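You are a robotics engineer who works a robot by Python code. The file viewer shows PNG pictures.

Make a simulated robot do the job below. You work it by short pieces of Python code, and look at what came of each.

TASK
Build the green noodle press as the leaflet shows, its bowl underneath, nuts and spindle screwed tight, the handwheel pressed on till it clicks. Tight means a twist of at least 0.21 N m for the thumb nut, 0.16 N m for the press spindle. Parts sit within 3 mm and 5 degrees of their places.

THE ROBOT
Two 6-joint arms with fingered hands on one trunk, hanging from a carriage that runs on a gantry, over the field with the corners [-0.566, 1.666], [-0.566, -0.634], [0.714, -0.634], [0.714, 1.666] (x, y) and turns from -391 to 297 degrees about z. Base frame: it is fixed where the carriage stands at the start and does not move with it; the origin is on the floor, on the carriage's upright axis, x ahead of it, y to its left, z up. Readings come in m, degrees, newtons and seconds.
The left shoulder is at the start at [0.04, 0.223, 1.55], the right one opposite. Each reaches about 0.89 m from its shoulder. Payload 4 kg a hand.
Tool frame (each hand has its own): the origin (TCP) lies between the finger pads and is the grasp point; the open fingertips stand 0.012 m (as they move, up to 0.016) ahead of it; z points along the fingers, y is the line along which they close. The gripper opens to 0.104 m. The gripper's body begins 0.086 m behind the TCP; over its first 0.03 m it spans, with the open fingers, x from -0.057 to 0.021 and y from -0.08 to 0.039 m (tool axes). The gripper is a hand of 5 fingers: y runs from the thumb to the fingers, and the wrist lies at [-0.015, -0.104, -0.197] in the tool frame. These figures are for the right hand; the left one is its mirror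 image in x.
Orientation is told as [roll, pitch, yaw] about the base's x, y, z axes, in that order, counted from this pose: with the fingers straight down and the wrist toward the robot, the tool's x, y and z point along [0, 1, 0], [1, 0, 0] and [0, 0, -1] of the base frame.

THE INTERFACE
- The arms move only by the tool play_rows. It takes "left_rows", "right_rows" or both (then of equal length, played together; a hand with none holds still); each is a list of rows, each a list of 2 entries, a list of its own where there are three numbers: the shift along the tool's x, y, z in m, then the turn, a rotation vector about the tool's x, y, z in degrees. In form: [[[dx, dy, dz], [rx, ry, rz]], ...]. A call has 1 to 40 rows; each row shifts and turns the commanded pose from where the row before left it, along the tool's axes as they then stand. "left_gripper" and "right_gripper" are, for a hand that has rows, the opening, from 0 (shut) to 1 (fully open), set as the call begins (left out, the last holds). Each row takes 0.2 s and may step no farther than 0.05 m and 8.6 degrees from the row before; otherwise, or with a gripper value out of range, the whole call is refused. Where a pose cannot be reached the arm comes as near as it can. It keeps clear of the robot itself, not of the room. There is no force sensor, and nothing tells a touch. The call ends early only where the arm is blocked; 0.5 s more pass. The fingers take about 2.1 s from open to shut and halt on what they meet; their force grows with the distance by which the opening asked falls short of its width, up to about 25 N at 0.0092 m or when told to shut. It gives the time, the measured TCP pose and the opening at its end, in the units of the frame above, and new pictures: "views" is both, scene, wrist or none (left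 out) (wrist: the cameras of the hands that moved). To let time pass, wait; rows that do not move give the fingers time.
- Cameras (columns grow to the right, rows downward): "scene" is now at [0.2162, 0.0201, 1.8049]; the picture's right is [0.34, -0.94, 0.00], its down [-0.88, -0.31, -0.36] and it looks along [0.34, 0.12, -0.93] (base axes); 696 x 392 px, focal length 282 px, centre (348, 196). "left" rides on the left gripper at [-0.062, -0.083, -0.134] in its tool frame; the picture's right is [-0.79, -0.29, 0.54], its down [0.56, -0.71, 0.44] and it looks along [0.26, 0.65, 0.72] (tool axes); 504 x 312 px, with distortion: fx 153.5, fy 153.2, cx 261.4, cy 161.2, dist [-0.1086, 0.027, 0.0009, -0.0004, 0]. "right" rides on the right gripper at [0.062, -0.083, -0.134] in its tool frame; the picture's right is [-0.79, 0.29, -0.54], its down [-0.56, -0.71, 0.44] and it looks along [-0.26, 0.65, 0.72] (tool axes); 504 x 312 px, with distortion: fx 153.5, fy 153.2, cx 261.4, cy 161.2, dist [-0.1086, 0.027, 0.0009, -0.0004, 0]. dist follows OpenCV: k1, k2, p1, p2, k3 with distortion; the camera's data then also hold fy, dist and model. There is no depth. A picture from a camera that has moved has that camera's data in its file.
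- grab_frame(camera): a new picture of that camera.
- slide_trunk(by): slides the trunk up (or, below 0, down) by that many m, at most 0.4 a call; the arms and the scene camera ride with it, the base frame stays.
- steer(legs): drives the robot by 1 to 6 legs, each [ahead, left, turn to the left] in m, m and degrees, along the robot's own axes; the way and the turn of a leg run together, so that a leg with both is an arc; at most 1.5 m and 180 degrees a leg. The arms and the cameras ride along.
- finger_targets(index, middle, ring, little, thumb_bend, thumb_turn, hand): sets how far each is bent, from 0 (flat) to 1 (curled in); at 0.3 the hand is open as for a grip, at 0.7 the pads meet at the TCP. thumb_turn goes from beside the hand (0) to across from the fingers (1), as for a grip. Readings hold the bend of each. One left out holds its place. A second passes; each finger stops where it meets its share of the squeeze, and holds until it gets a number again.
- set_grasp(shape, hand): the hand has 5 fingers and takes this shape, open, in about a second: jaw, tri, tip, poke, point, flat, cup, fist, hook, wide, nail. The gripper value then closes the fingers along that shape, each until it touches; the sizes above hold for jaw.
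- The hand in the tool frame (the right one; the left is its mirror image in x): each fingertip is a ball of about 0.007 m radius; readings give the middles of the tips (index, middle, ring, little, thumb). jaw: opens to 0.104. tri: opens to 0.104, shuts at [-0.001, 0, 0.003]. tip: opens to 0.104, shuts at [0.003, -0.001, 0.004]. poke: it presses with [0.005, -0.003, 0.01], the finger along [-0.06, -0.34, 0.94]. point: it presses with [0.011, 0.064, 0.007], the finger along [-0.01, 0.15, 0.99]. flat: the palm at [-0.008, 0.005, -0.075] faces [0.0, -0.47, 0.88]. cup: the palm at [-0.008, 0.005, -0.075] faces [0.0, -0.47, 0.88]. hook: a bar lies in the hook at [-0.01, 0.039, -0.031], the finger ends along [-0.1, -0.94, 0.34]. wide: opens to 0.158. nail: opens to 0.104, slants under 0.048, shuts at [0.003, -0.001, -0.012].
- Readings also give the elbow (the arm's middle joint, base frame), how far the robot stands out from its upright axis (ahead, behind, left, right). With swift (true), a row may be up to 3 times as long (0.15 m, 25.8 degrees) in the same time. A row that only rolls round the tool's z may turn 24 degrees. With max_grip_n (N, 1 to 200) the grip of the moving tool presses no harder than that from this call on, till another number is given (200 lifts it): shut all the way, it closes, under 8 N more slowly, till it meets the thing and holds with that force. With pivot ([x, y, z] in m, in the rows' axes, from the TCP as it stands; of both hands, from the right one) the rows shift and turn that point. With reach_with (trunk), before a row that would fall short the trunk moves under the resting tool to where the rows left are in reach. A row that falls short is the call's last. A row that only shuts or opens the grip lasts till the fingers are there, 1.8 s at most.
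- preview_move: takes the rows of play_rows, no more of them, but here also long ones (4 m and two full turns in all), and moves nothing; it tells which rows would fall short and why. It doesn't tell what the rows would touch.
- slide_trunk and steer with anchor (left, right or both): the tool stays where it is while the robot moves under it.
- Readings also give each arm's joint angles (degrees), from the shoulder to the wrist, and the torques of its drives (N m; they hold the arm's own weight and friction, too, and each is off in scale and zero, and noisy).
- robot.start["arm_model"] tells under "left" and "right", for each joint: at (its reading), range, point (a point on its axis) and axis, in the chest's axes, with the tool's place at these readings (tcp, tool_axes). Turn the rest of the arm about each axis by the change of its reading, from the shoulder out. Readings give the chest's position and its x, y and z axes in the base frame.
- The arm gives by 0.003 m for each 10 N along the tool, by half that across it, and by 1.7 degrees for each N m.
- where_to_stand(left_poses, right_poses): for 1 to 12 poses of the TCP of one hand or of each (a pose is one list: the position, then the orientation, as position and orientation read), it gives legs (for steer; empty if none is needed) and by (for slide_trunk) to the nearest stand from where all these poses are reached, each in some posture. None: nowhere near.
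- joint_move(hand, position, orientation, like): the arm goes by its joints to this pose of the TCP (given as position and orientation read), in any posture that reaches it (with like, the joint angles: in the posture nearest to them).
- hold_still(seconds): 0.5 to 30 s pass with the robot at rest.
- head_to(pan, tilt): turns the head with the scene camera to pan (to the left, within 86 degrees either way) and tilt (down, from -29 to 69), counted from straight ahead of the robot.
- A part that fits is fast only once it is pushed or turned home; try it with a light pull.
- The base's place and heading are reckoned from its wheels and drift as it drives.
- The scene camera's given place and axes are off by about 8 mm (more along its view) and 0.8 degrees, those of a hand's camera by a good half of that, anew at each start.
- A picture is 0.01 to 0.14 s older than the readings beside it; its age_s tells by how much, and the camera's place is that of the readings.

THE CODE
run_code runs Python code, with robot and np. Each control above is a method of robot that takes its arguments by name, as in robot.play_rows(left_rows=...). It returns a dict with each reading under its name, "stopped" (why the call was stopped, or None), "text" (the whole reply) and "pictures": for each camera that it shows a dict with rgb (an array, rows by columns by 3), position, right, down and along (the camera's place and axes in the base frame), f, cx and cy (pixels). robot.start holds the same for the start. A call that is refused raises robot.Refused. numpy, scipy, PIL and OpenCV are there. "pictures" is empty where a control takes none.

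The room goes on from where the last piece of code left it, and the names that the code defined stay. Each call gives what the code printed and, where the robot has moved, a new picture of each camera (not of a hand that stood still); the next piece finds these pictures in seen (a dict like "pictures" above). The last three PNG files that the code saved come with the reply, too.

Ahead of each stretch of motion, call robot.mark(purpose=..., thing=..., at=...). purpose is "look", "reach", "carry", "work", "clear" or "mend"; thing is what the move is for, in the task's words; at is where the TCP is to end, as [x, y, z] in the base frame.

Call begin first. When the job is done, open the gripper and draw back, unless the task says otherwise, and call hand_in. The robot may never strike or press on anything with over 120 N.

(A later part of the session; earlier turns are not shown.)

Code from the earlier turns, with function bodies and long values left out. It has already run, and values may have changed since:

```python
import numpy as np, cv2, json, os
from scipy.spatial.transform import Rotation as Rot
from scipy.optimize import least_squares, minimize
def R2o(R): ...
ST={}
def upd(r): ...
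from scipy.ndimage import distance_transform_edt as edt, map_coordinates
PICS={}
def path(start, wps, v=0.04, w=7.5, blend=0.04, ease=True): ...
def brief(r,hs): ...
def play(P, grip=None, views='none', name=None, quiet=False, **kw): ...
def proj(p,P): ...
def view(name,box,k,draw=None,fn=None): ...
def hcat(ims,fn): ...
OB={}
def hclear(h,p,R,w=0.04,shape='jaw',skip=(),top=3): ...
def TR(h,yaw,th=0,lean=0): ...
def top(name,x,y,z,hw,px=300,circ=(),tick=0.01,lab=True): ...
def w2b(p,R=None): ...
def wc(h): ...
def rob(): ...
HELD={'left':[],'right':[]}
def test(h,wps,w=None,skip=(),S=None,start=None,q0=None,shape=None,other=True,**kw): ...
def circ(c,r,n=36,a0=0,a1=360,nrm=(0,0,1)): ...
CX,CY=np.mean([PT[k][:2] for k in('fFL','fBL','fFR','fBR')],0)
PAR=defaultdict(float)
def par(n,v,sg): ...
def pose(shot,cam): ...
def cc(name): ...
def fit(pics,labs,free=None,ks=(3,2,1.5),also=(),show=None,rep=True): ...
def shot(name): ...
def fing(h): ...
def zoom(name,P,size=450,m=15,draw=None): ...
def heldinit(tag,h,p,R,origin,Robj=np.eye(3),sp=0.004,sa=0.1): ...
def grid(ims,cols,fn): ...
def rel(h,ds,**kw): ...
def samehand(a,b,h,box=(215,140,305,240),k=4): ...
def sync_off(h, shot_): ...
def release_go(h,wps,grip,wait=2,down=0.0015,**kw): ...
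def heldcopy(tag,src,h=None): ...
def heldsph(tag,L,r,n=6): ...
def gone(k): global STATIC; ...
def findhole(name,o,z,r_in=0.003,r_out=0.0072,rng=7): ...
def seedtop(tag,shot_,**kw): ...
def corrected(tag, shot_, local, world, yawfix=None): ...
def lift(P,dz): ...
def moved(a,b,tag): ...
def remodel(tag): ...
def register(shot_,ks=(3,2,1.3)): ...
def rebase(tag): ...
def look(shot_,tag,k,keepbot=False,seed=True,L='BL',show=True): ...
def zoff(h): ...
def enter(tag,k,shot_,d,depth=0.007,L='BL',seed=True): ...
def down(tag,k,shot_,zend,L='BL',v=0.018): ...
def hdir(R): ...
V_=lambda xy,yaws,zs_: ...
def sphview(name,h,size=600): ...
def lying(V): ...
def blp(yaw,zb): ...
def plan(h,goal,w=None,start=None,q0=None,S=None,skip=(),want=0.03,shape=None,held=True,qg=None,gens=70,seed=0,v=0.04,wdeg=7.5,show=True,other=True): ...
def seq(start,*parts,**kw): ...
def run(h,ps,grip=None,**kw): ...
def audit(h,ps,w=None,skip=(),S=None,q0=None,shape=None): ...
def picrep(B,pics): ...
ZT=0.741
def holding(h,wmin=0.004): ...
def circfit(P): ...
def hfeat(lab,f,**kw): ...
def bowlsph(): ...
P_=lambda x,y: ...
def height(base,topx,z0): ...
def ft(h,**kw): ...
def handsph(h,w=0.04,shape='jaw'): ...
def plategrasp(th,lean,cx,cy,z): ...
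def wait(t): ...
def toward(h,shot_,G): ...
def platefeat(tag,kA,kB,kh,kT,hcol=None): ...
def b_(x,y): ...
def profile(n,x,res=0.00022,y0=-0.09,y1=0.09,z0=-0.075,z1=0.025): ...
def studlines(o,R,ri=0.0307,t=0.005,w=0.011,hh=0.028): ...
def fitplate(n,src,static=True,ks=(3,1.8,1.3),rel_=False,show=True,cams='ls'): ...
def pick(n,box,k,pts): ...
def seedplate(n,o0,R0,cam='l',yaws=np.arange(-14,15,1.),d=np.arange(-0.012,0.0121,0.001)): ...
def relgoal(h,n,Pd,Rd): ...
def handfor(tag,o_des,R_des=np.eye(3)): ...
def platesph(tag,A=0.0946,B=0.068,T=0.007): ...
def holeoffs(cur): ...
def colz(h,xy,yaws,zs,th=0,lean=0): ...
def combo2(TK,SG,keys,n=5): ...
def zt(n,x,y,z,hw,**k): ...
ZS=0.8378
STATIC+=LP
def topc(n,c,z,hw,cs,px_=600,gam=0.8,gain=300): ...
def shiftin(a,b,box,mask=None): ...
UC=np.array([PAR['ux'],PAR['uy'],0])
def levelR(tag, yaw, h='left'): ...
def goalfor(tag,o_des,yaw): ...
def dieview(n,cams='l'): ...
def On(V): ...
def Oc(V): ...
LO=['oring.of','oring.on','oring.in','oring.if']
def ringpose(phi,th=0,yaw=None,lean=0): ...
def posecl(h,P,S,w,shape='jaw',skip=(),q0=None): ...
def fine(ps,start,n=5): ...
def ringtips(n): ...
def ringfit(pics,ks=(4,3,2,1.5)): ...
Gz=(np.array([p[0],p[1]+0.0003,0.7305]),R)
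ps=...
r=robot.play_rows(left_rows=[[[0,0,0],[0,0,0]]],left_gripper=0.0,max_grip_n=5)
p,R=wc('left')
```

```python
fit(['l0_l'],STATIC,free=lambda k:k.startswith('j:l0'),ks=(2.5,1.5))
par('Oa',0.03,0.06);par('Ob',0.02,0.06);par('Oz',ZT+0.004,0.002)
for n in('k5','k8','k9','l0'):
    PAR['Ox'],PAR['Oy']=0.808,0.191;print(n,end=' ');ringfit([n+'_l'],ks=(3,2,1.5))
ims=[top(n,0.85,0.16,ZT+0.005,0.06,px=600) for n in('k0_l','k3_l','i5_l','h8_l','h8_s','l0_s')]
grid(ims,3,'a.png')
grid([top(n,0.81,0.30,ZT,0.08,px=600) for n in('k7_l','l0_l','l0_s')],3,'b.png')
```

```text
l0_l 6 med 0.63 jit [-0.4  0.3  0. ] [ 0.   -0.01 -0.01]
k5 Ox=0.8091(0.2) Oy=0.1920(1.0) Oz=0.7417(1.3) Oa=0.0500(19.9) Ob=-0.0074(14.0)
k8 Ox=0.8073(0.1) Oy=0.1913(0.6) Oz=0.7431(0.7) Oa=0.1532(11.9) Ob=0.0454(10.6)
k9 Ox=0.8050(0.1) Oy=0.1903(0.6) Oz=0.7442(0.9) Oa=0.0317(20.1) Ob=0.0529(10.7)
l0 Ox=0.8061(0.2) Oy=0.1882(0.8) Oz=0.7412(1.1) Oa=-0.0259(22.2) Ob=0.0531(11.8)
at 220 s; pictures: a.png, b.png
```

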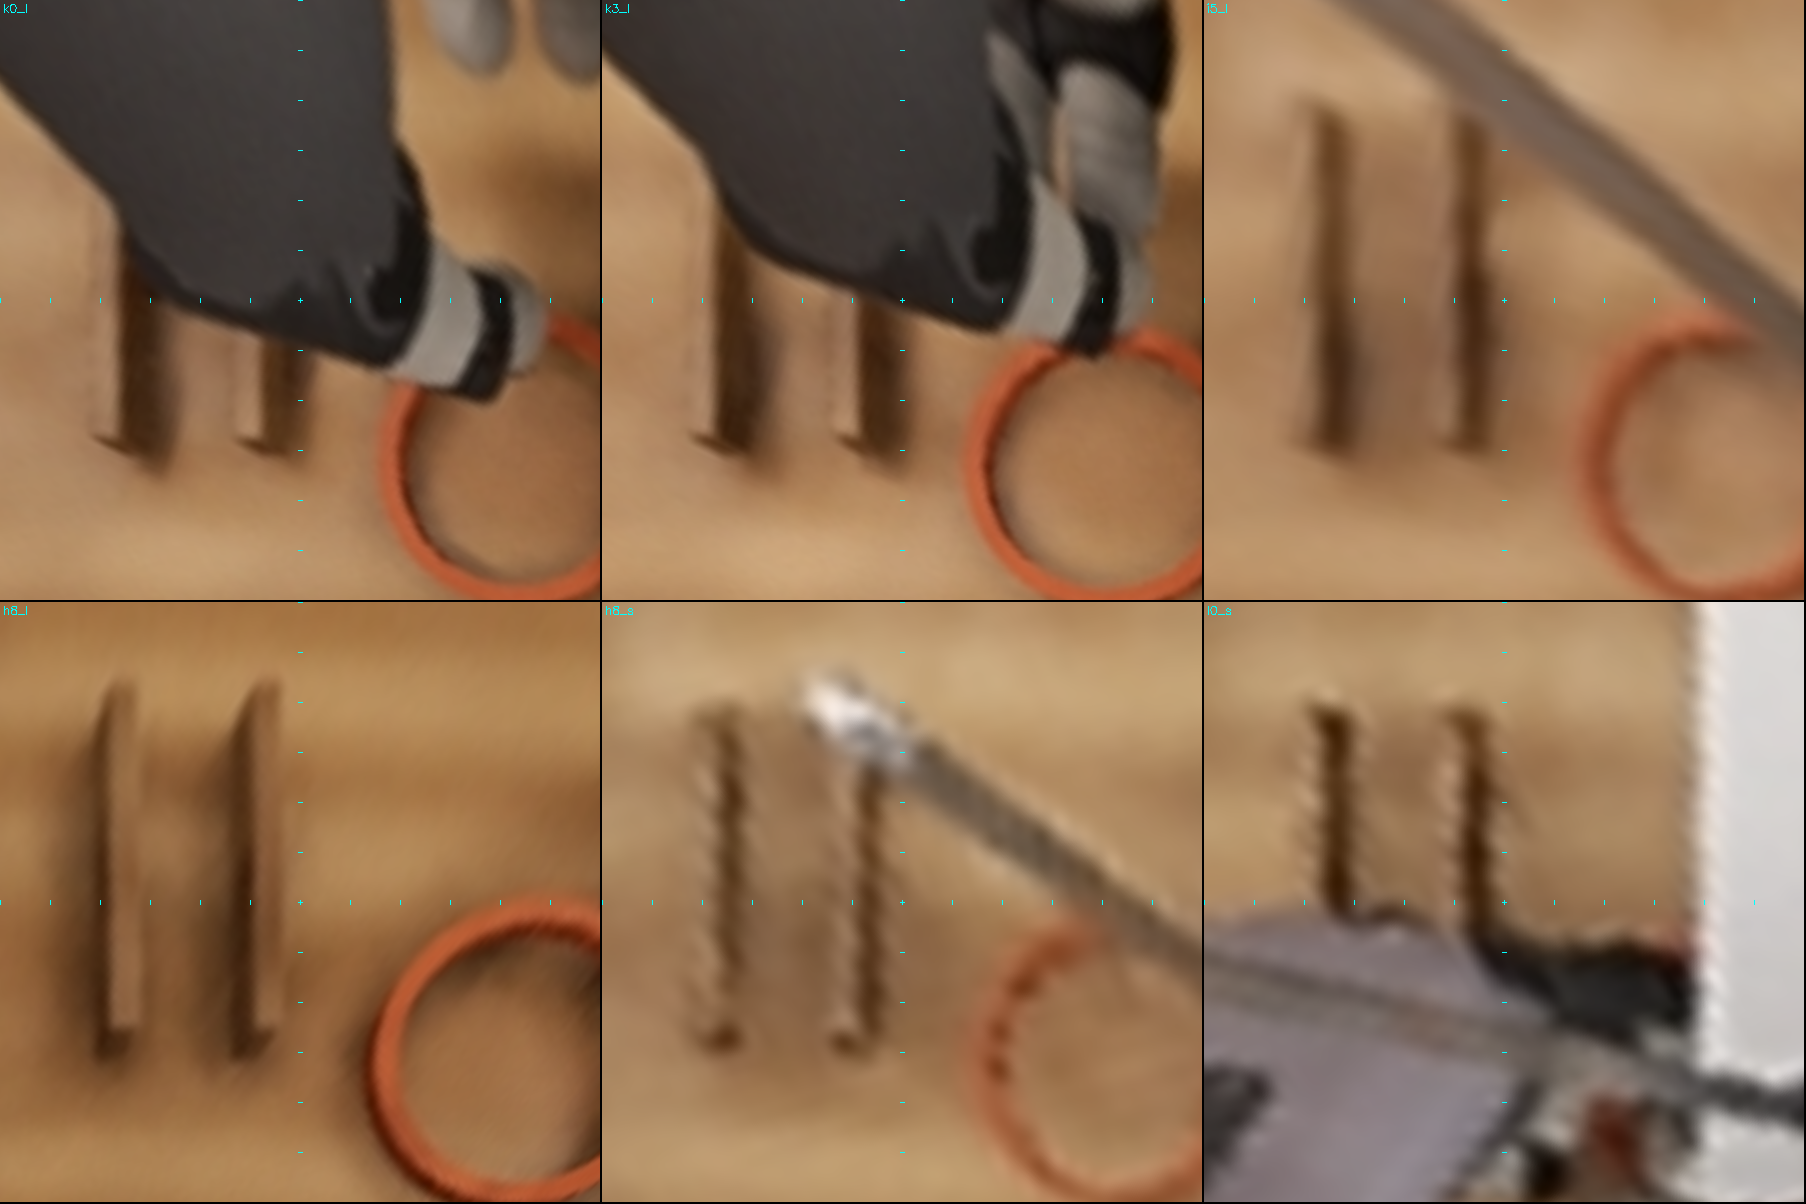

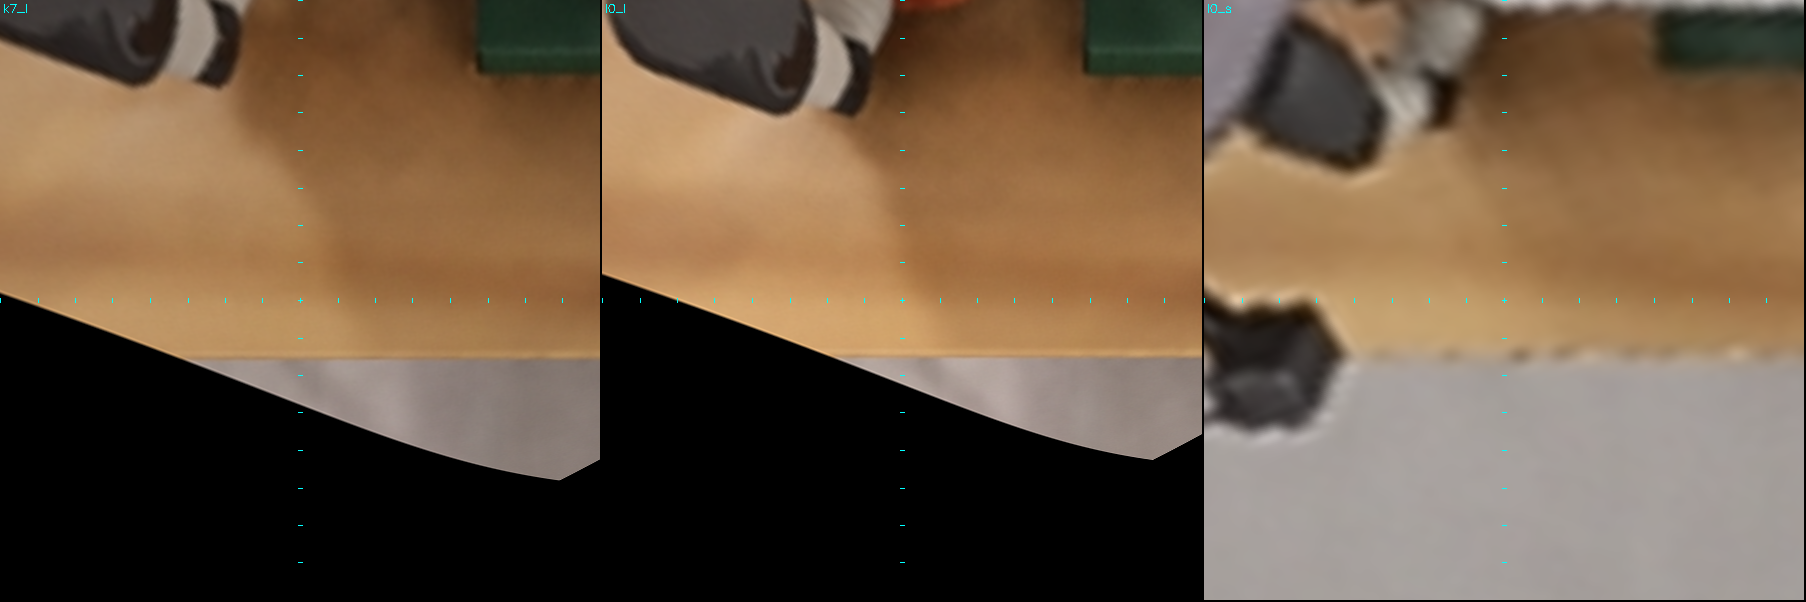

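```python
ims=[]
for n in('k1_l','k3_l','k5_l','k7_l','k8_l','k9_l','l0_l'):
    t=topc(n,(0.793,0.178),0.7455,0.028,[],px_=460,gam=0.7,gain=380)
    for g in range(-2,3):
        cv2.line(t,(int(230+g*10/56*460),0),(int(230+g*10/56*460),8),(0,255,255),1);cv2.line(t,(0,int(230+g*10/56*460)),(8,int(230+g*10/56*460)),(0,255,255),1)
    ims.append(t)
ims.append(topc('l0_s',(0.793,0.178),0.7455,0.028,[],px_=460))
grid(ims,4,'a.png')
```

```text
at 220 s; pictures: a.png
```

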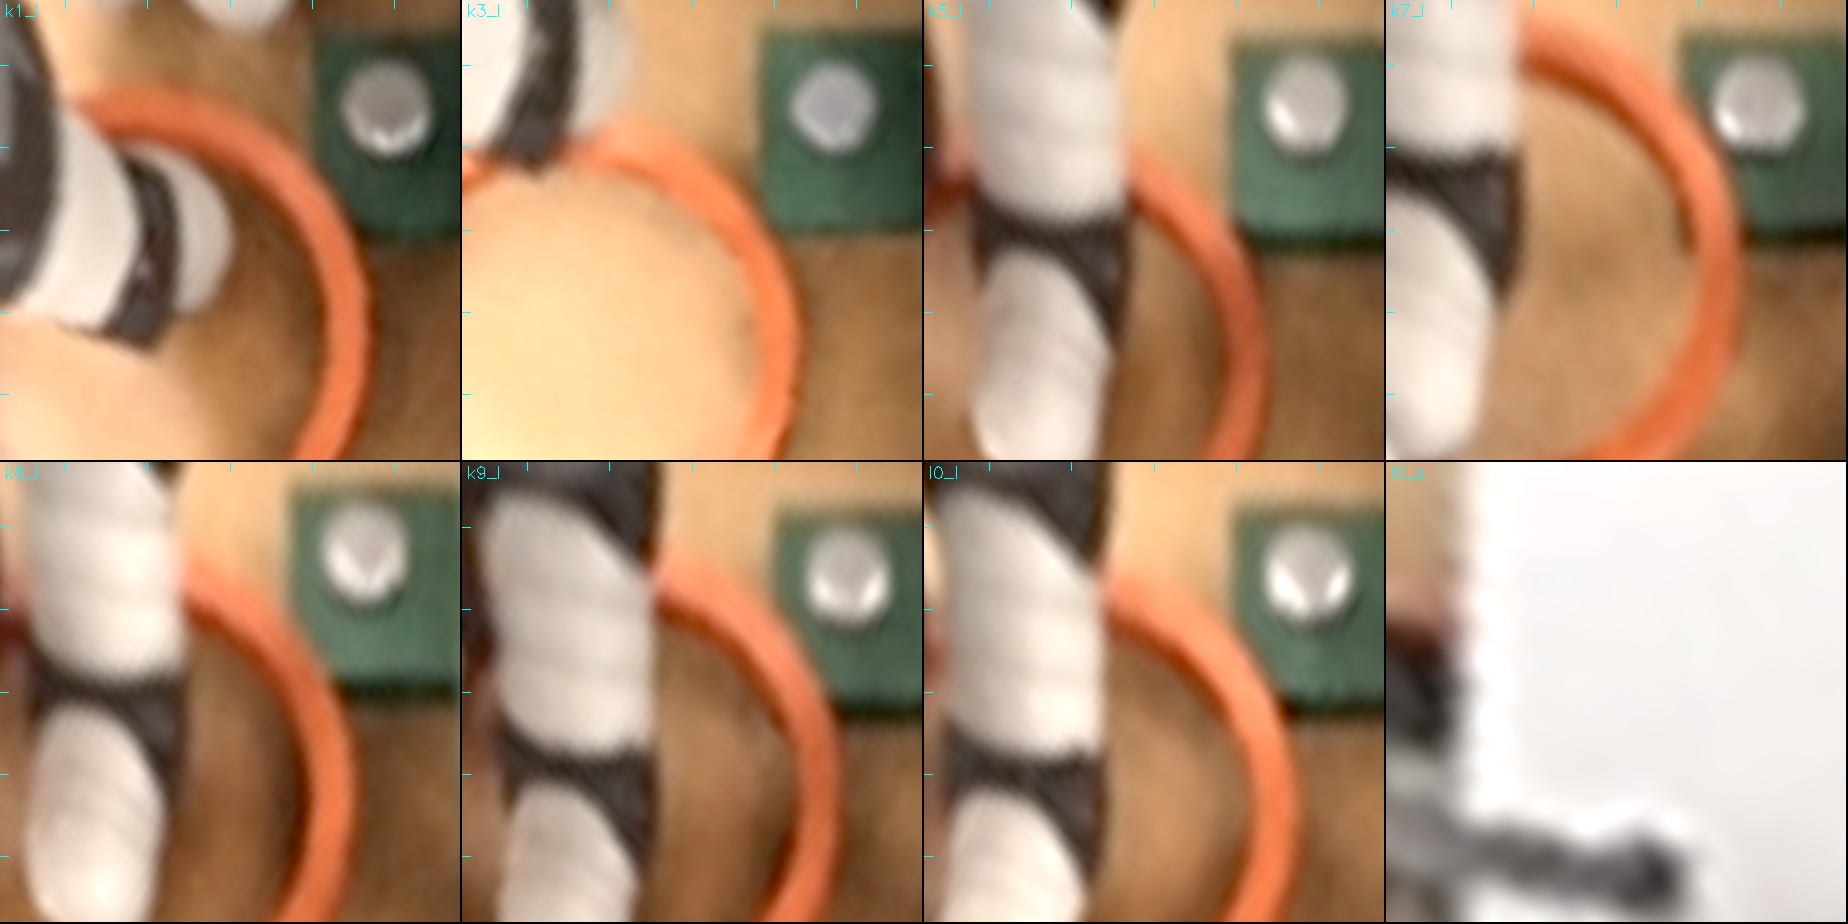

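```python
def orange(n):
    p=PICS[n]
    if 'org' not in p:
        a=cv2.GaussianBlur(p['rgb'].astype(np.float32),(0,0),0.5)+4
        p['org']=np.log(a[...,0]/a[...,1])
    return p['org']
def ringline(n,c,nrm,r,k=4,thr=0.62):
    cam=cc(n);P,T,O=circ(c,r,60,nrm=nrm);uv=proj(cam,P);t=proj(cam,P+T*2e-4)-uv;t/=np.linalg.norm(t,axis=1)[:,None];nr=np.stack([t[:,1],-t[:,0]],1)
    ts=np.arange(-k-4,k+4.01,0.25);X=uv[:,None]+ts[None,:,None]*nr[:,None];v=map_coordinates(orange(n),[X[...,1],X[...,0]],order=1)
    out=[]
    for j in range(len(uv)):
        vv=v[j].copy();m=np.abs(ts)<=k;i=np.where(m)[0][vv[m].argmax()]
        if vv[i]<thr: continue
        lv=(vv[i]+0.45)/2;a=i;b=i
        while a>0 and vv[a]>lv: a-=1
        while b<len(ts)-1 and vv[b]>lv: b+=1
        if a==0 or b==len(ts)-1 or b-a<8: continue
        if min(vv[max(0,a-6)],vv[min(len(ts)-1,b+6)])<0.22: continue   # a finger or the lug next to it
        out.append((j,uv[j]+nr[j]*(ts[a]+ts[b])/2,nr[j]))
    return out
def ring3d(pics,c0,n0=(0,0),r=None,sig=(0.02,0.02,0.02,0.5,0.5),its=(7,4,2.5,2),freeR=False,show=None):
    x0=np.r_[c0,n0,RRING if r is None else r];x=x0.copy();sg=np.r_[sig,0.002 if freeR else 1e-7]
    N=lambda x:np.array([x[3],x[4],1.])/np.linalg.norm([x[3],x[4],1.])
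    for k in its:
        M={n:ringline(n,x[:3],N(x),x[5],k) for n in pics};cams={n:cc(n) for n in pics}
        def f(z):
            x=x0+z*sg;P=circ(x[:3],x[5],60,nrm=N(x))[0];r_=[]
            for n in pics:
                uv=proj(cams[n],P);r_+=[(uv[j]-u)@nr/0.3 for j,u,nr in M[n]]
            return np.r_[r_,z]
        o=least_squares(f,(x-x0)/sg,loss='soft_l1');x=x0+o.x*sg
    sd=np.sqrt(np.diag(np.linalg.inv(o.jac.T@o.jac)))*sg
    print(pics,'c',x[:3].round(4),'tilt',np.degrees(np.arctan(x[3:5])).round(1),'r %.4f'%x[5],'sd',(sd[:3]*1000).round(1),np.degrees(sd[3:5]).round(1),'n',[len(M[n]) for n in pics],'med %.2f'%(np.median(np.abs(o.fun[:-6]))*0.3))
    if show is not None:
        for n in pics:
            uv=proj(cams[n],circ(x[:3],x[5],60,nrm=N(x))[0]);lo=uv.min(0)-12;k=460/(uv.max(0)+12-lo).max()
            t=cv2.warpAffine(cams[n]['rgb'],np.array([[1/k,0,lo[0]],[0,1/k,lo[1]]]),(460,460),flags=cv2.INTER_CUBIC|cv2.WARP_INVERSE_MAP)
            for q in (uv-lo)*k: cv2.circle(t,tuple(int(z) for z in np.round(q*16)),14,(0,255,255),-1,cv2.LINE_AA,4)
            for j,u,nr in M[n]: cv2.circle(t,tuple(int(z) for z in np.round((u-lo)*k*16)),18,(0,255,0),-1,cv2.LINE_AA,4)
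            cv2.putText(t,n,(2,12),0,0.45,(0,255,255),1);show.append(t)
    return x[:3],N(x)
RRING=0.027;ims=[]
ring3d(['k3_l'],[0.809,0.192,0.7425],sig=(0.02,0.02,1e-5,1e-4,1e-4),freeR=True,show=ims)
ring3d(['h8_l','i1_l','k0_l','j1_l','i5_l'],[0.8053,0.1917,0.745],(0.076,0.05),freeR=True)
for n,c0 in (('k1',[0.8053,0.1917,0.745]),('k5',[0.809,0.192,0.7425]),('k6',[0.809,0.192,0.7425]),('k7',[0.806,0.192,0.755]),('k8',[0.806,0.192,0.745]),('k9',[0.806,0.19,0.745]),('l0',[0.806,0.191,0.745])):
    ring3d([n+'_l'],c0,show=ims);print('    hand',pose(n,'left')[0],PICS[n+'_l'].get('age_s'))
grid(ims,4,'a.png')
```

```text
['k3_l'] c [0.8089 0.1928 0.7425] tilt [ 0. -0.] r 0.0267 sd [0.1 0.1 0. ] [0. 0.] n [55] med 0.12
['h8_l', 'i1_l', 'k0_l', 'j1_l', 'i5_l'] c [0.8056 0.1917 0.7443] tilt [4. 3.] r 0.0268 sd [0.1 0.1 0.1] [0.2 0.3] n [55, 53, 43, 18, 6] med 0.23
['k1_l'] c [0.8055 0.1917 0.7431] tilt [7.1 4.8] r 0.0270 sd [0.3 0.3 0.6] [0.7 0.8] n [47] med 0.27
    hand [0.8002 0.1671 0.7543] 0.027
['k5_l'] c [0.81   0.1871 0.7354] tilt [1.7 2. ] r 0.0270 sd [0.2 0.6 0.7] [0.8 0.6] n [39] med 0.15
    hand [0.8166 0.2169 0.7355] 0.051
['k6_l'] c [0.8088 0.1856 0.7347] tilt [1.8 0.5] r 0.0270 sd [0.2 0.8 0.9] [0.9 0.7] n [31] med 0.13
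    hand [0.8151 0.216  0.7339] 0.032
['k7_l'] c [0.8063 0.1937 0.7574] tilt [-2.4 -4. ] r 0.0270 sd [0.2 0.5 0.6] [0.6 0.5] n [41] med 0.16
    hand [0.8177 0.2182 0.7562] 0.036
['k8_l'] c [0.8085 0.1888 0.7394] tilt [5.5 4. ] r 0.0270 sd [0.2 0.5 0.6] [0.8 0.6] n [40] med 0.20
    hand [0.819  0.2159 0.7352] 0.027
['k9_l'] c [0.8052 0.1855 0.7362] tilt [5.5 2.4] r 0.0270 sd [0.3 0.8 0.9] [1.3 0.8] n [33] med 0.24
    hand [0.8168 0.2153 0.7331] 0.052
['l0_l'] c [0.8053 0.1922 0.7414] tilt [ 5.9 -2. ] r 0.0270 sd [0.2 0.8 0.8] [0.7 0.7] n [40] med 0.26
    hand [0.8165 0.218  0.7385] 0.024
at 220 s; pictures: a.png
```

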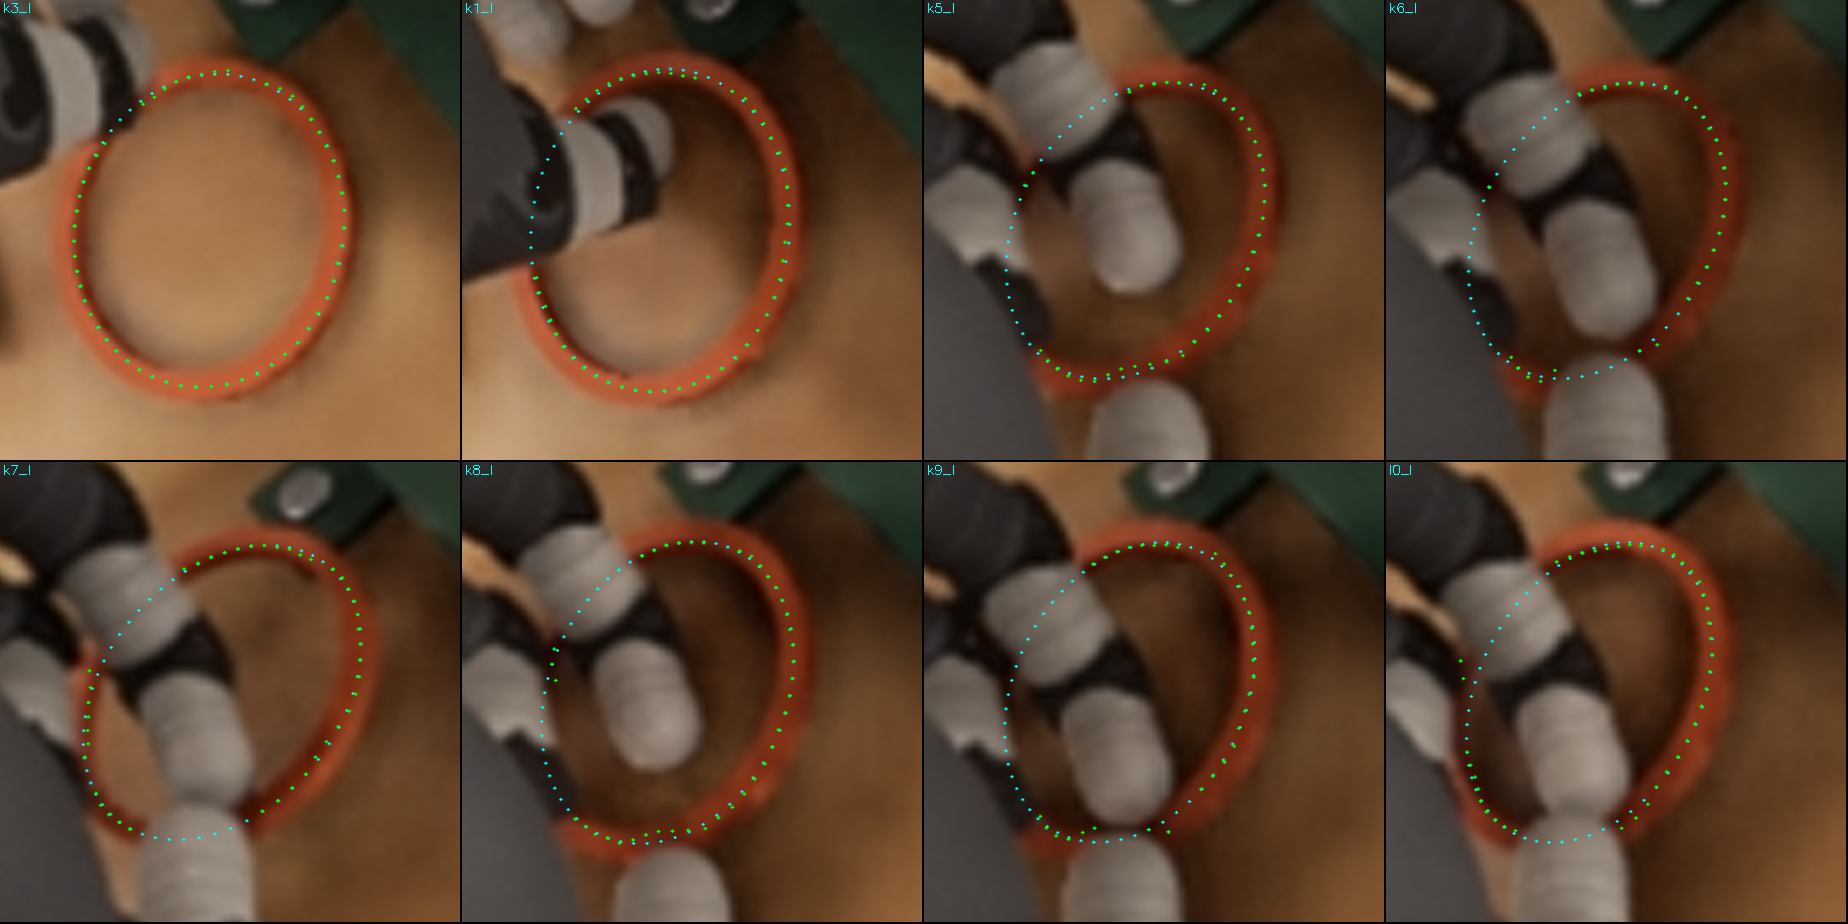

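```python
p,R=wc('left')
play({'left':[w2b(p+[0,0,z],R) for z in(0.004,0.011,0.018)]})
fing('left');shot('l1')
fit(['l1_l','l1_s'],STATIC,free=lambda k:k.startswith('j:l1'),ks=(2.5,1.5))
ims=[];RRING=0.0258
def inhand(n,c,nr):
    P,Rm=pose(n,'left');print('    in hand',(Rm.T@(c-P)*1000).round(1),'normal',(Rm.T@nr).round(3))
for n,c0 in (('k6',[0.809,0.192,0.7425]),('k7',[0.806,0.197,0.763]),('k9',[0.806,0.19,0.745]),('l0',[0.805,0.197,0.748]),('l1',[0.805,0.197,0.766])):
    c,nr=ring3d([n+'_l'],c0,show=ims);inhand(n,c,nr)
ims.append(zoom('l1_s',circ(c,0.04,12)[0],size=460,m=6))
grid(ims,3,'a.png')
```

```text
left t 221.0 p [0.8168 0.2177 0.7574] o [ -0.1  -0.1 -98.3] w 0.0 | off mm [-1.9  1.1  1.4] deg [-0.08  0.11 -0.26]
left w 0.0 bend [0.76, 0.99, 1.0, 1.0, 0.52, 1.0] tips [[-6.1, 3.8, -12.5], [9.8, -3.1, -57.5], [-0.1, -8.7, -14.0]]
l1_l 10 med 0.77 jit [-0.2  0.2 -0.6] [-0.01 -0.04 -0.02]
l1_s 307 med 0.11 jit [0.  0.4 0.6] [ 0.   -0.04 -0.02]
['k6_l'] c [0.8069 0.1909 0.7405] tilt [2.  0.7] r 0.0258 sd [0.2 0.7 0.8] [1.  0.7] n [32] med 0.18
    in hand [-4.5 26.  -6.4] normal [ 0.028 -0.014 -1.   ]
['k7_l'] c [0.8046 0.1986 0.7632] tilt [-2.4 -4.2] r 0.0258 sd [0.2 0.5 0.6] [0.5 0.5] n [41] med 0.15
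    in hand [-10.1  21.2  -6.9] normal [-0.034  0.08  -0.996]
['k9_l'] c [0.8033 0.1912 0.742 ] tilt [7.4 1.9] r 0.0258 sd [0.3 0.9 0.8] [1.3 0.9] n [34] med 0.25
    in hand [-9.9 25.9 -8.7] normal [ 0.117 -0.046 -0.992]
['l0_l'] c [0.8036 0.1972 0.7472] tilt [ 6.  -1.9] r 0.0258 sd [0.2 0.7 0.7] [0.7 0.7] n [39] med 0.22
    in hand [-9.8 22.5 -8.6] normal [ 0.106  0.021 -0.994]
['l1_l'] c [0.8025 0.1983 0.7668] tilt [ 2.4 -0.3] r 0.0258 sd [0.2 0.6 0.6] [0.7 0.7] n [38] med 0.14
    in hand [-9.9 21.4 -9.9] normal [ 0.041  0.002 -0.999]
at 221 s; pictures: scene, left, a.png
```

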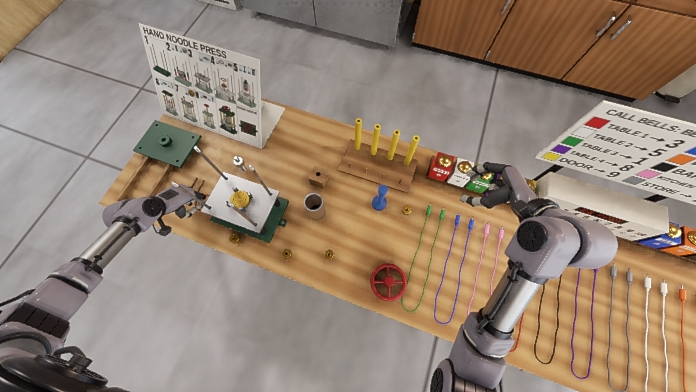

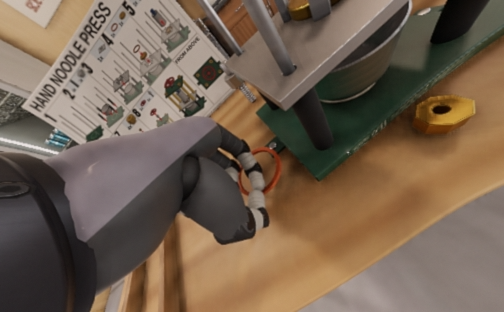

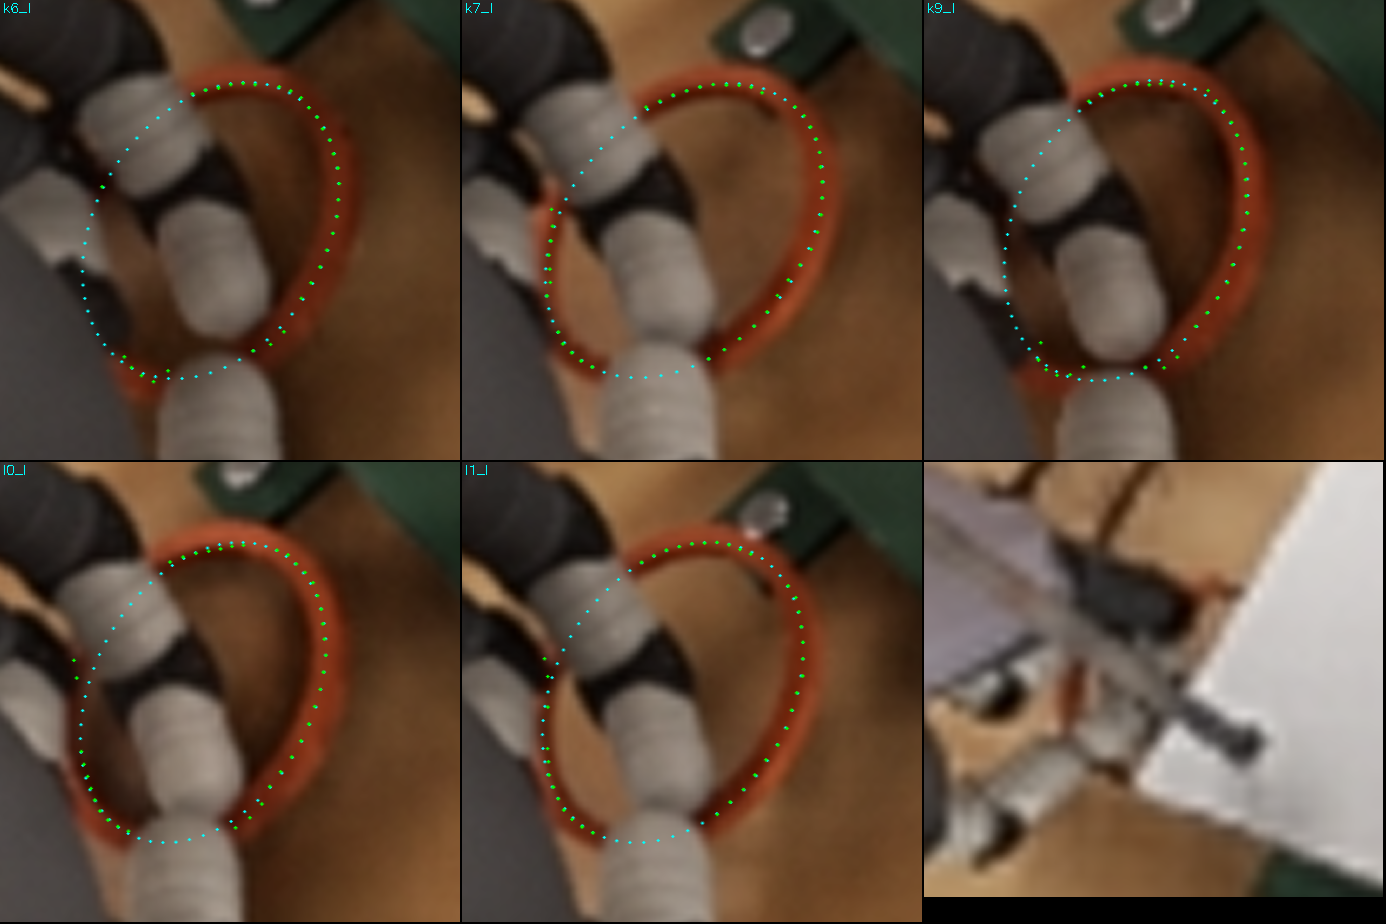

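```python
OB.pop('oring',None)
P1,R1=pose('l1','left');cin=np.array([-0.009,0.023,-0.008])
heldinit('HO','left',P1,R1,P1+R1@cin)
HELD['left']=[(cin+np.array([0.027*np.cos(a_),0.027*np.sin(a_),0]),0.004) for a_ in np.linspace(0,2*np.pi,16,endpoint=False)]
Rin=TR('left',-83);Gh=(UC+[0,0,ZS+0.027+0.011]-Rin@cin,Rin);print(Gh[0])
print(posecl('left',Gh,rob(),0.0,'tip',skip=('studFL','studFR','studBL','studBR','die')),posecl('left',lift(Gh,-0.025),rob(),0.0,'tip',skip=('studFL','studFR','studBL','studBR','die','splate')))
p,R=wc('left');st0=(p+[0.003,0,0.03],R);q1=test('left',[st0],w=0.0,shape='tip',skip=('table',))
cands=[]
for sd in (0,1,2):
    ps_=plan('left',Gh,w=0.0,start=st0,q0=q1,shape='tip',want=0.022,gens=80,v=0.035,seed=sd)
    audit('left',fine(ps_,st0,3),w=0.0,q0=q1,shape='tip',skip=('table','die','studBL','studBR','studFL','studFR'));cands.append(ps_)
    print([p_.round(2).tolist() for p_,R_ in ps_[::2]])
```

```text
[0.6643 0.1888 0.8678]
(array([-29.,  40., 116.,  16., -48.,  32.]), 0.0, 28, [(0.0092, 'rodFL', 'palm'), (0.019, 'splate', 't0')]) (array([-27.,  36., 111.,  16., -46.,  27.]), 0.0, 33, [(0.0092, 'rodFL', 'palm'), (0.0271, 'bowl', 't0')])
left rows 1 err 0.0000 margin 42 jump 8 q5 -27 other 0.489 [-24.  54.  82.  77. -27. -31.] [(0.0366, 'SFL', 'held'), (0.0393, 'base', 'held'), (0.0417, 'splate', 'f0')]
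left plan rows 26 len 0.82 (direct 0.18) minclear -0.007 lack 0.029 margin 8 q5 -27 q [-29.  40. 116.  16. -48.  32.]
left rows 78 err 0.0000 margin 9 jump 6 q5 -27 [-29.  40. 116.  16. -48.  32.] [(-0.0072, 'splate', 'held'), (-0.0036, 'rodFL', 'palm'), (0.0222, 'bowl', 'held')]
[[0.82, 0.21, 0.79], [0.81, 0.23, 0.8], [0.81, 0.29, 0.79], [0.8, 0.36, 0.8], [0.8, 0.43, 0.81], [0.79, 0.49, 0.83], [0.78, 0.55, 0.87], [0.74, 0.53, 0.86], [0.72, 0.46, 0.84], [0.7, 0.4, 0.83], [0.69, 0.33, 0.83], [0.68, 0.26, 0.84], [0.67, 0.2, 0.86]]
left plan rows 26 len 0.73 (direct 0.18) minclear -0.019 lack 0.041 margin 28 q5 -27 q [-29.  40. 116.  16. -48.  32.]
left rows 78 err 0.0000 margin 28 jump 4 q5 -28 [-29.  40. 116.  16. -48.  32.] [(-0.0207, 'rodFL', 'wrist'), (-0.0123, 'splate', 't4'), (-0.0113, 'SFL', 't4')]
[[0.81, 0.21, 0.78], [0.87, 0.24, 0.78], [0.92, 0.28, 0.79], [0.95, 0.33, 0.81], [0.97, 0.37, 0.83], [0.98, 0.4, 0.84], [0.98, 0.41, 0.83], [0.95, 0.36, 0.8], [0.91, 0.31, 0.79], [0.85, 0.27, 0.79], [0.79, 0.24, 0.8], [0.73, 0.21, 0.83], [0.68, 0.19, 0.86]]
left plan rows 18 len 0.57 (direct 0.18) minclear 0.007 lack 0.004 margin 21 q5 -27 q [-29.  40. 116.  16. -48.  32.]
left rows 54 err 0.0000 margin 21 jump 3 q5 -28 [-29.  40. 116.  16. -48.  32.] [(0.0092, 'rodFL', 'palm'), (0.019, 'splate', 't0'), (0.0199, 'rodFR', 'cam')]
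[[0.82, 0.2, 0.8], [0.82, 0.16, 0.84], [0.82, 0.11, 0.9], [0.81, 0.08, 0.95], [0.77, 0.06, 1.0], [0.7, 0.07, 1.01], [0.66, 0.1, 0.99], [0.65, 0.14, 0.93], [0.66, 0.18, 0.88]]
at 221 s; pictures: none, as the robot has not moved
```

```python
nin=np.array([0.03,0,-1.]);nin/=np.linalg.norm(nin)
for yaw in(-95,-90,-83,-76):
    for th in(0,-2,-4):
        R_=TR('left',yaw,th);Gx=(UC+[0,0,ZS+0.014]-R_@cin,R_)
        print(yaw,th,'ring normal',(R_@nin).round(3),hclear('left',*Gx,0.0,'tip',skip=('studFL','studFR','studBL','studBR','die','splate'),top=2))
```

```text
-95 0 ring normal [ 0.03  -0.003  1.   ] [(-0.0006, 'rodFL', 'palm'), (0.0281, 'bowl', 't0')]
-95 -2 ring normal [-0.005  0.     1.   ] [(0.0027, 'rodFL', 'palm'), (0.0282, 'bowl', 't0')]
-95 -4 ring normal [-0.04   0.003  0.999] [(0.0062, 'rodFL', 'palm'), (0.0283, 'bowl', 't0')]
-90 0 ring normal [0.03 0.   1.  ] [(0.0039, 'rodFL', 'palm'), (0.0281, 'bowl', 't0')]
-90 -2 ring normal [-0.005 -0.     1.   ] [(0.0073, 'rodFL', 'palm'), (0.0282, 'bowl', 't0')]
-90 -4 ring normal [-0.04  -0.     0.999] [(0.0107, 'rodFL', 'palm'), (0.0283, 'bowl', 't0')]
-83 0 ring normal [0.03  0.004 1.   ] [(0.0092, 'rodFL', 'palm'), (0.028, 'rodFR', 'cam')]
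-83 -2 ring normal [-0.005 -0.001  1.   ] [(0.0123, 'rodFL', 'palm'), (0.0274, 'rodFR', 'cam')]
-83 -4 ring normal [-0.04  -0.005  0.999] [(0.0155, 'rodFL', 'palm'), (0.0271, 'rodFR', 'cam')]
-76 0 ring normal [0.029 0.007 1.   ] [(0.0138, 'rodFL', 'palm'), (0.0194, 'rodFR', 'cam')]
-76 -2 ring normal [-0.005 -0.001  1.   ] [(0.0165, 'rodFL', 'palm'), (0.0194, 'rodFR', 'cam')]
-76 -4 ring normal [-0.039 -0.01   0.999] [(0.0193, 'rodFL', 'palm'), (0.0199, 'rodFR', 'cam')]
at 221 s; pictures: none, as the robot has not moved
```

```python
Rin=TR('left',-80,-2.5);Gh2=(UC+[0,0,ZS+0.027+0.011]-Rin@cin,Rin)
c_=cands[2];n=len(c_);dR=Rot.from_matrix(Gh2[1]@Gh[1].T).as_rotvec()
c2=[(p_+(Gh2[0]-Gh[0])*u,Rot.from_rotvec(dR*u).as_matrix()@R_) for (p_,R_),u in zip(c_,np.clip((np.arange(1,n+1)-n*0.55)/(n*0.45),0,1))]
psA=path(wc('left'),[st0]+c2[:2],v=0.028,w=5,blend=0.012)
psB=path(c2[1],c2[2:],v=0.03,w=5.5,blend=0.012)
audit('left',fine(psA+psB,wc('left'),3),w=0.0,shape='tip',skip=('table','die','studBL','studBR','studFL','studFR'))
print(len(psA),len(psB),[R2o(R_).round(0).tolist() for p_,R_ in psB[::3]])
run('left',psA);shot('l2');fing('left')
fit(['l2_l','l2_s'],STATIC,free=lambda k:k.startswith('j:l2'),ks=(2.5,1.5),rep=False)
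P,Rm=pose('l2','left');ims=[]
c,nr=ring3d(['l2_l'],P+Rm@np.array([-0.0099,0.0214,-0.0099]),(Rm@nin)[:2],its=(4,2.5,2),show=ims);inhand('l2',c,nr)
hcat([view(n,(225,135,305,215),8) for n in('l1_l','l2_l')],'a.png')
```

```text
left rows 72 err 0.0000 margin 21 jump 3 q5 -28 [-28.  36. 116.  10. -52.  32.] [(0.0152, 'rodFL', 'palm'), (0.0162, 'base', 'held'), (0.0169, 'rodFR', 'cam')]
5 19 [[-1.0, -2.0, -98.0], [-3.0, -4.0, -98.0], [-2.0, -5.0, -100.0], [3.0, -4.0, -102.0], [5.0, -7.0, -97.0], [3.0, -4.0, -87.0], [2.0, 0.0, -80.0]]
left t 222.4 p [0.8229 0.1788 0.8211] o [ -1.3  -1.4 -97.9] w 0.0 | off mm [-2.2 -0.1  1.7] deg [ 0.28  0.18 -0.04]
left w 0.0 bend [0.76, 0.99, 1.0, 1.0, 0.52, 1.0] tips [[-6.1, 3.8, -12.5], [9.8, -3.1, -57.5], [-0.1, -8.7, -14.0]]
['l2_l'] c [0.8105 0.1609 0.8326] tilt [ 3.7 -0. ] r 0.0258 sd [0.1 0.5 0.5] [0.6 0.5] n [39] med 0.09
    in hand [-10.3  20.6 -10.6] normal [ 0.039  0.015 -0.999]
at 222 s; pictures: scene, left, a.png
```

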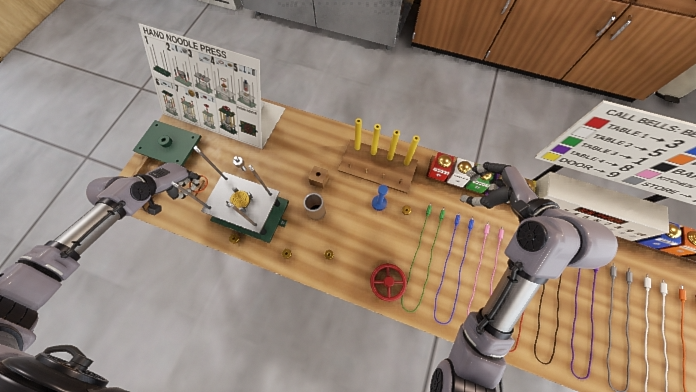

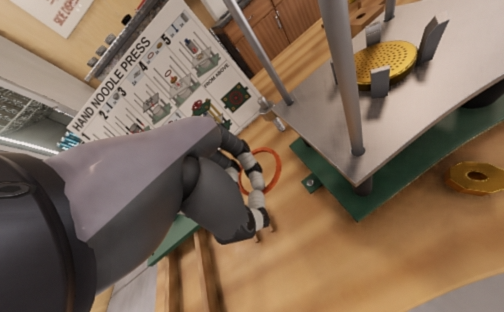

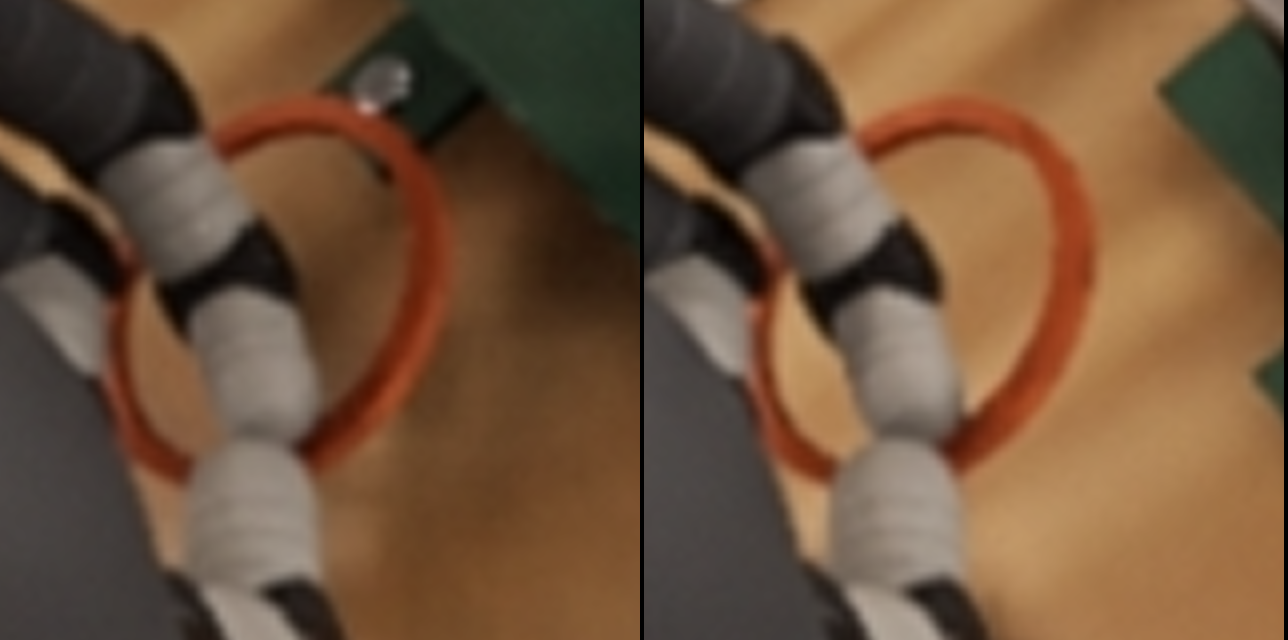

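```python
robot.mark(purpose='carry',thing='orange ring',at=[float(v) for v in w2b(Gh2[0])])
run('left',psB);shot('l3');fing('left')
fit(['l3_l','l3_s','l3_r'],STATIC,free=lambda k:k.startswith('j:l3'),ks=(2.5,1.5))
P,Rm=pose('l3','left');ims=[];RRING=0.0268
c,nr=ring3d(['l3_l','l3_s'],P+Rm@cin,(Rm@nin)[:2],its=(3,2.5,2),show=ims,freeR=True);inhand('l3',c,nr);print('off',((c-UC)[:2]*1000).round(1),c[2]-ZS)
c,nr=ring3d(['l3_l'],P+Rm@cin,(Rm@nin)[:2],its=(3,2.5,2));inhand('l3',c,nr);print('off',((c-UC)[:2]*1000).round(1),c[2]-ZS)
grid(ims,2,'a.png');view('l3_l',(215,130,325,240),8,fn='b.png')
```

```text
left t 226.6 p [0.6643 0.1909 0.8689] o [  2.5   0.1 -79.9] w 0.0 | off mm [-0.3  1.8  0.7] deg [0.1  0.02 0.14]
left w 0.0 bend [0.76, 0.99, 1.0, 1.0, 0.53, 1.0] tips [[-6.1, 3.1, -12.1], [10.4, -1.7, -57.2], [-0.5, -9.0, -12.5]]
l3_l 100 med 0.32 jit [ 1.1 -0.5  1.1] [-0.01  0.03 -0.14]
l3_s 281 med 0.13 jit [-0.1  0.4  0.6] [ 0.   -0.04 -0.03]
l3_r 225 med 0.19 jit [ 1.  -0.3  0.3] [-0.03 -0.01  0.05]
['l3_l', 'l3_s'] c [0.6566 0.1735 0.8849] tilt [-0.4 -7.9] r 0.0274 sd [ 5.9 10.1 15.7] [6.9 3.8] n [18, 0] med 0.14
    in hand [-10.   15.9 -15.9] normal [ 0.012  0.133 -0.991]
off [-1.6  8.5] 0.04706510286808163
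['l3_l'] c [0.6549 0.1755 0.8874] tilt [ 0. -8.] r 0.0268 sd [2.1 4.2 4.9] [1.1 2.9] n [19] med 0.16
    in hand [-11.2  13.7 -18.5] normal [ 0.019  0.136 -0.991]
off [-3.2 10.6] 0.04960303938645383
at 227 s; pictures: scene, left, a.png, b.png
```

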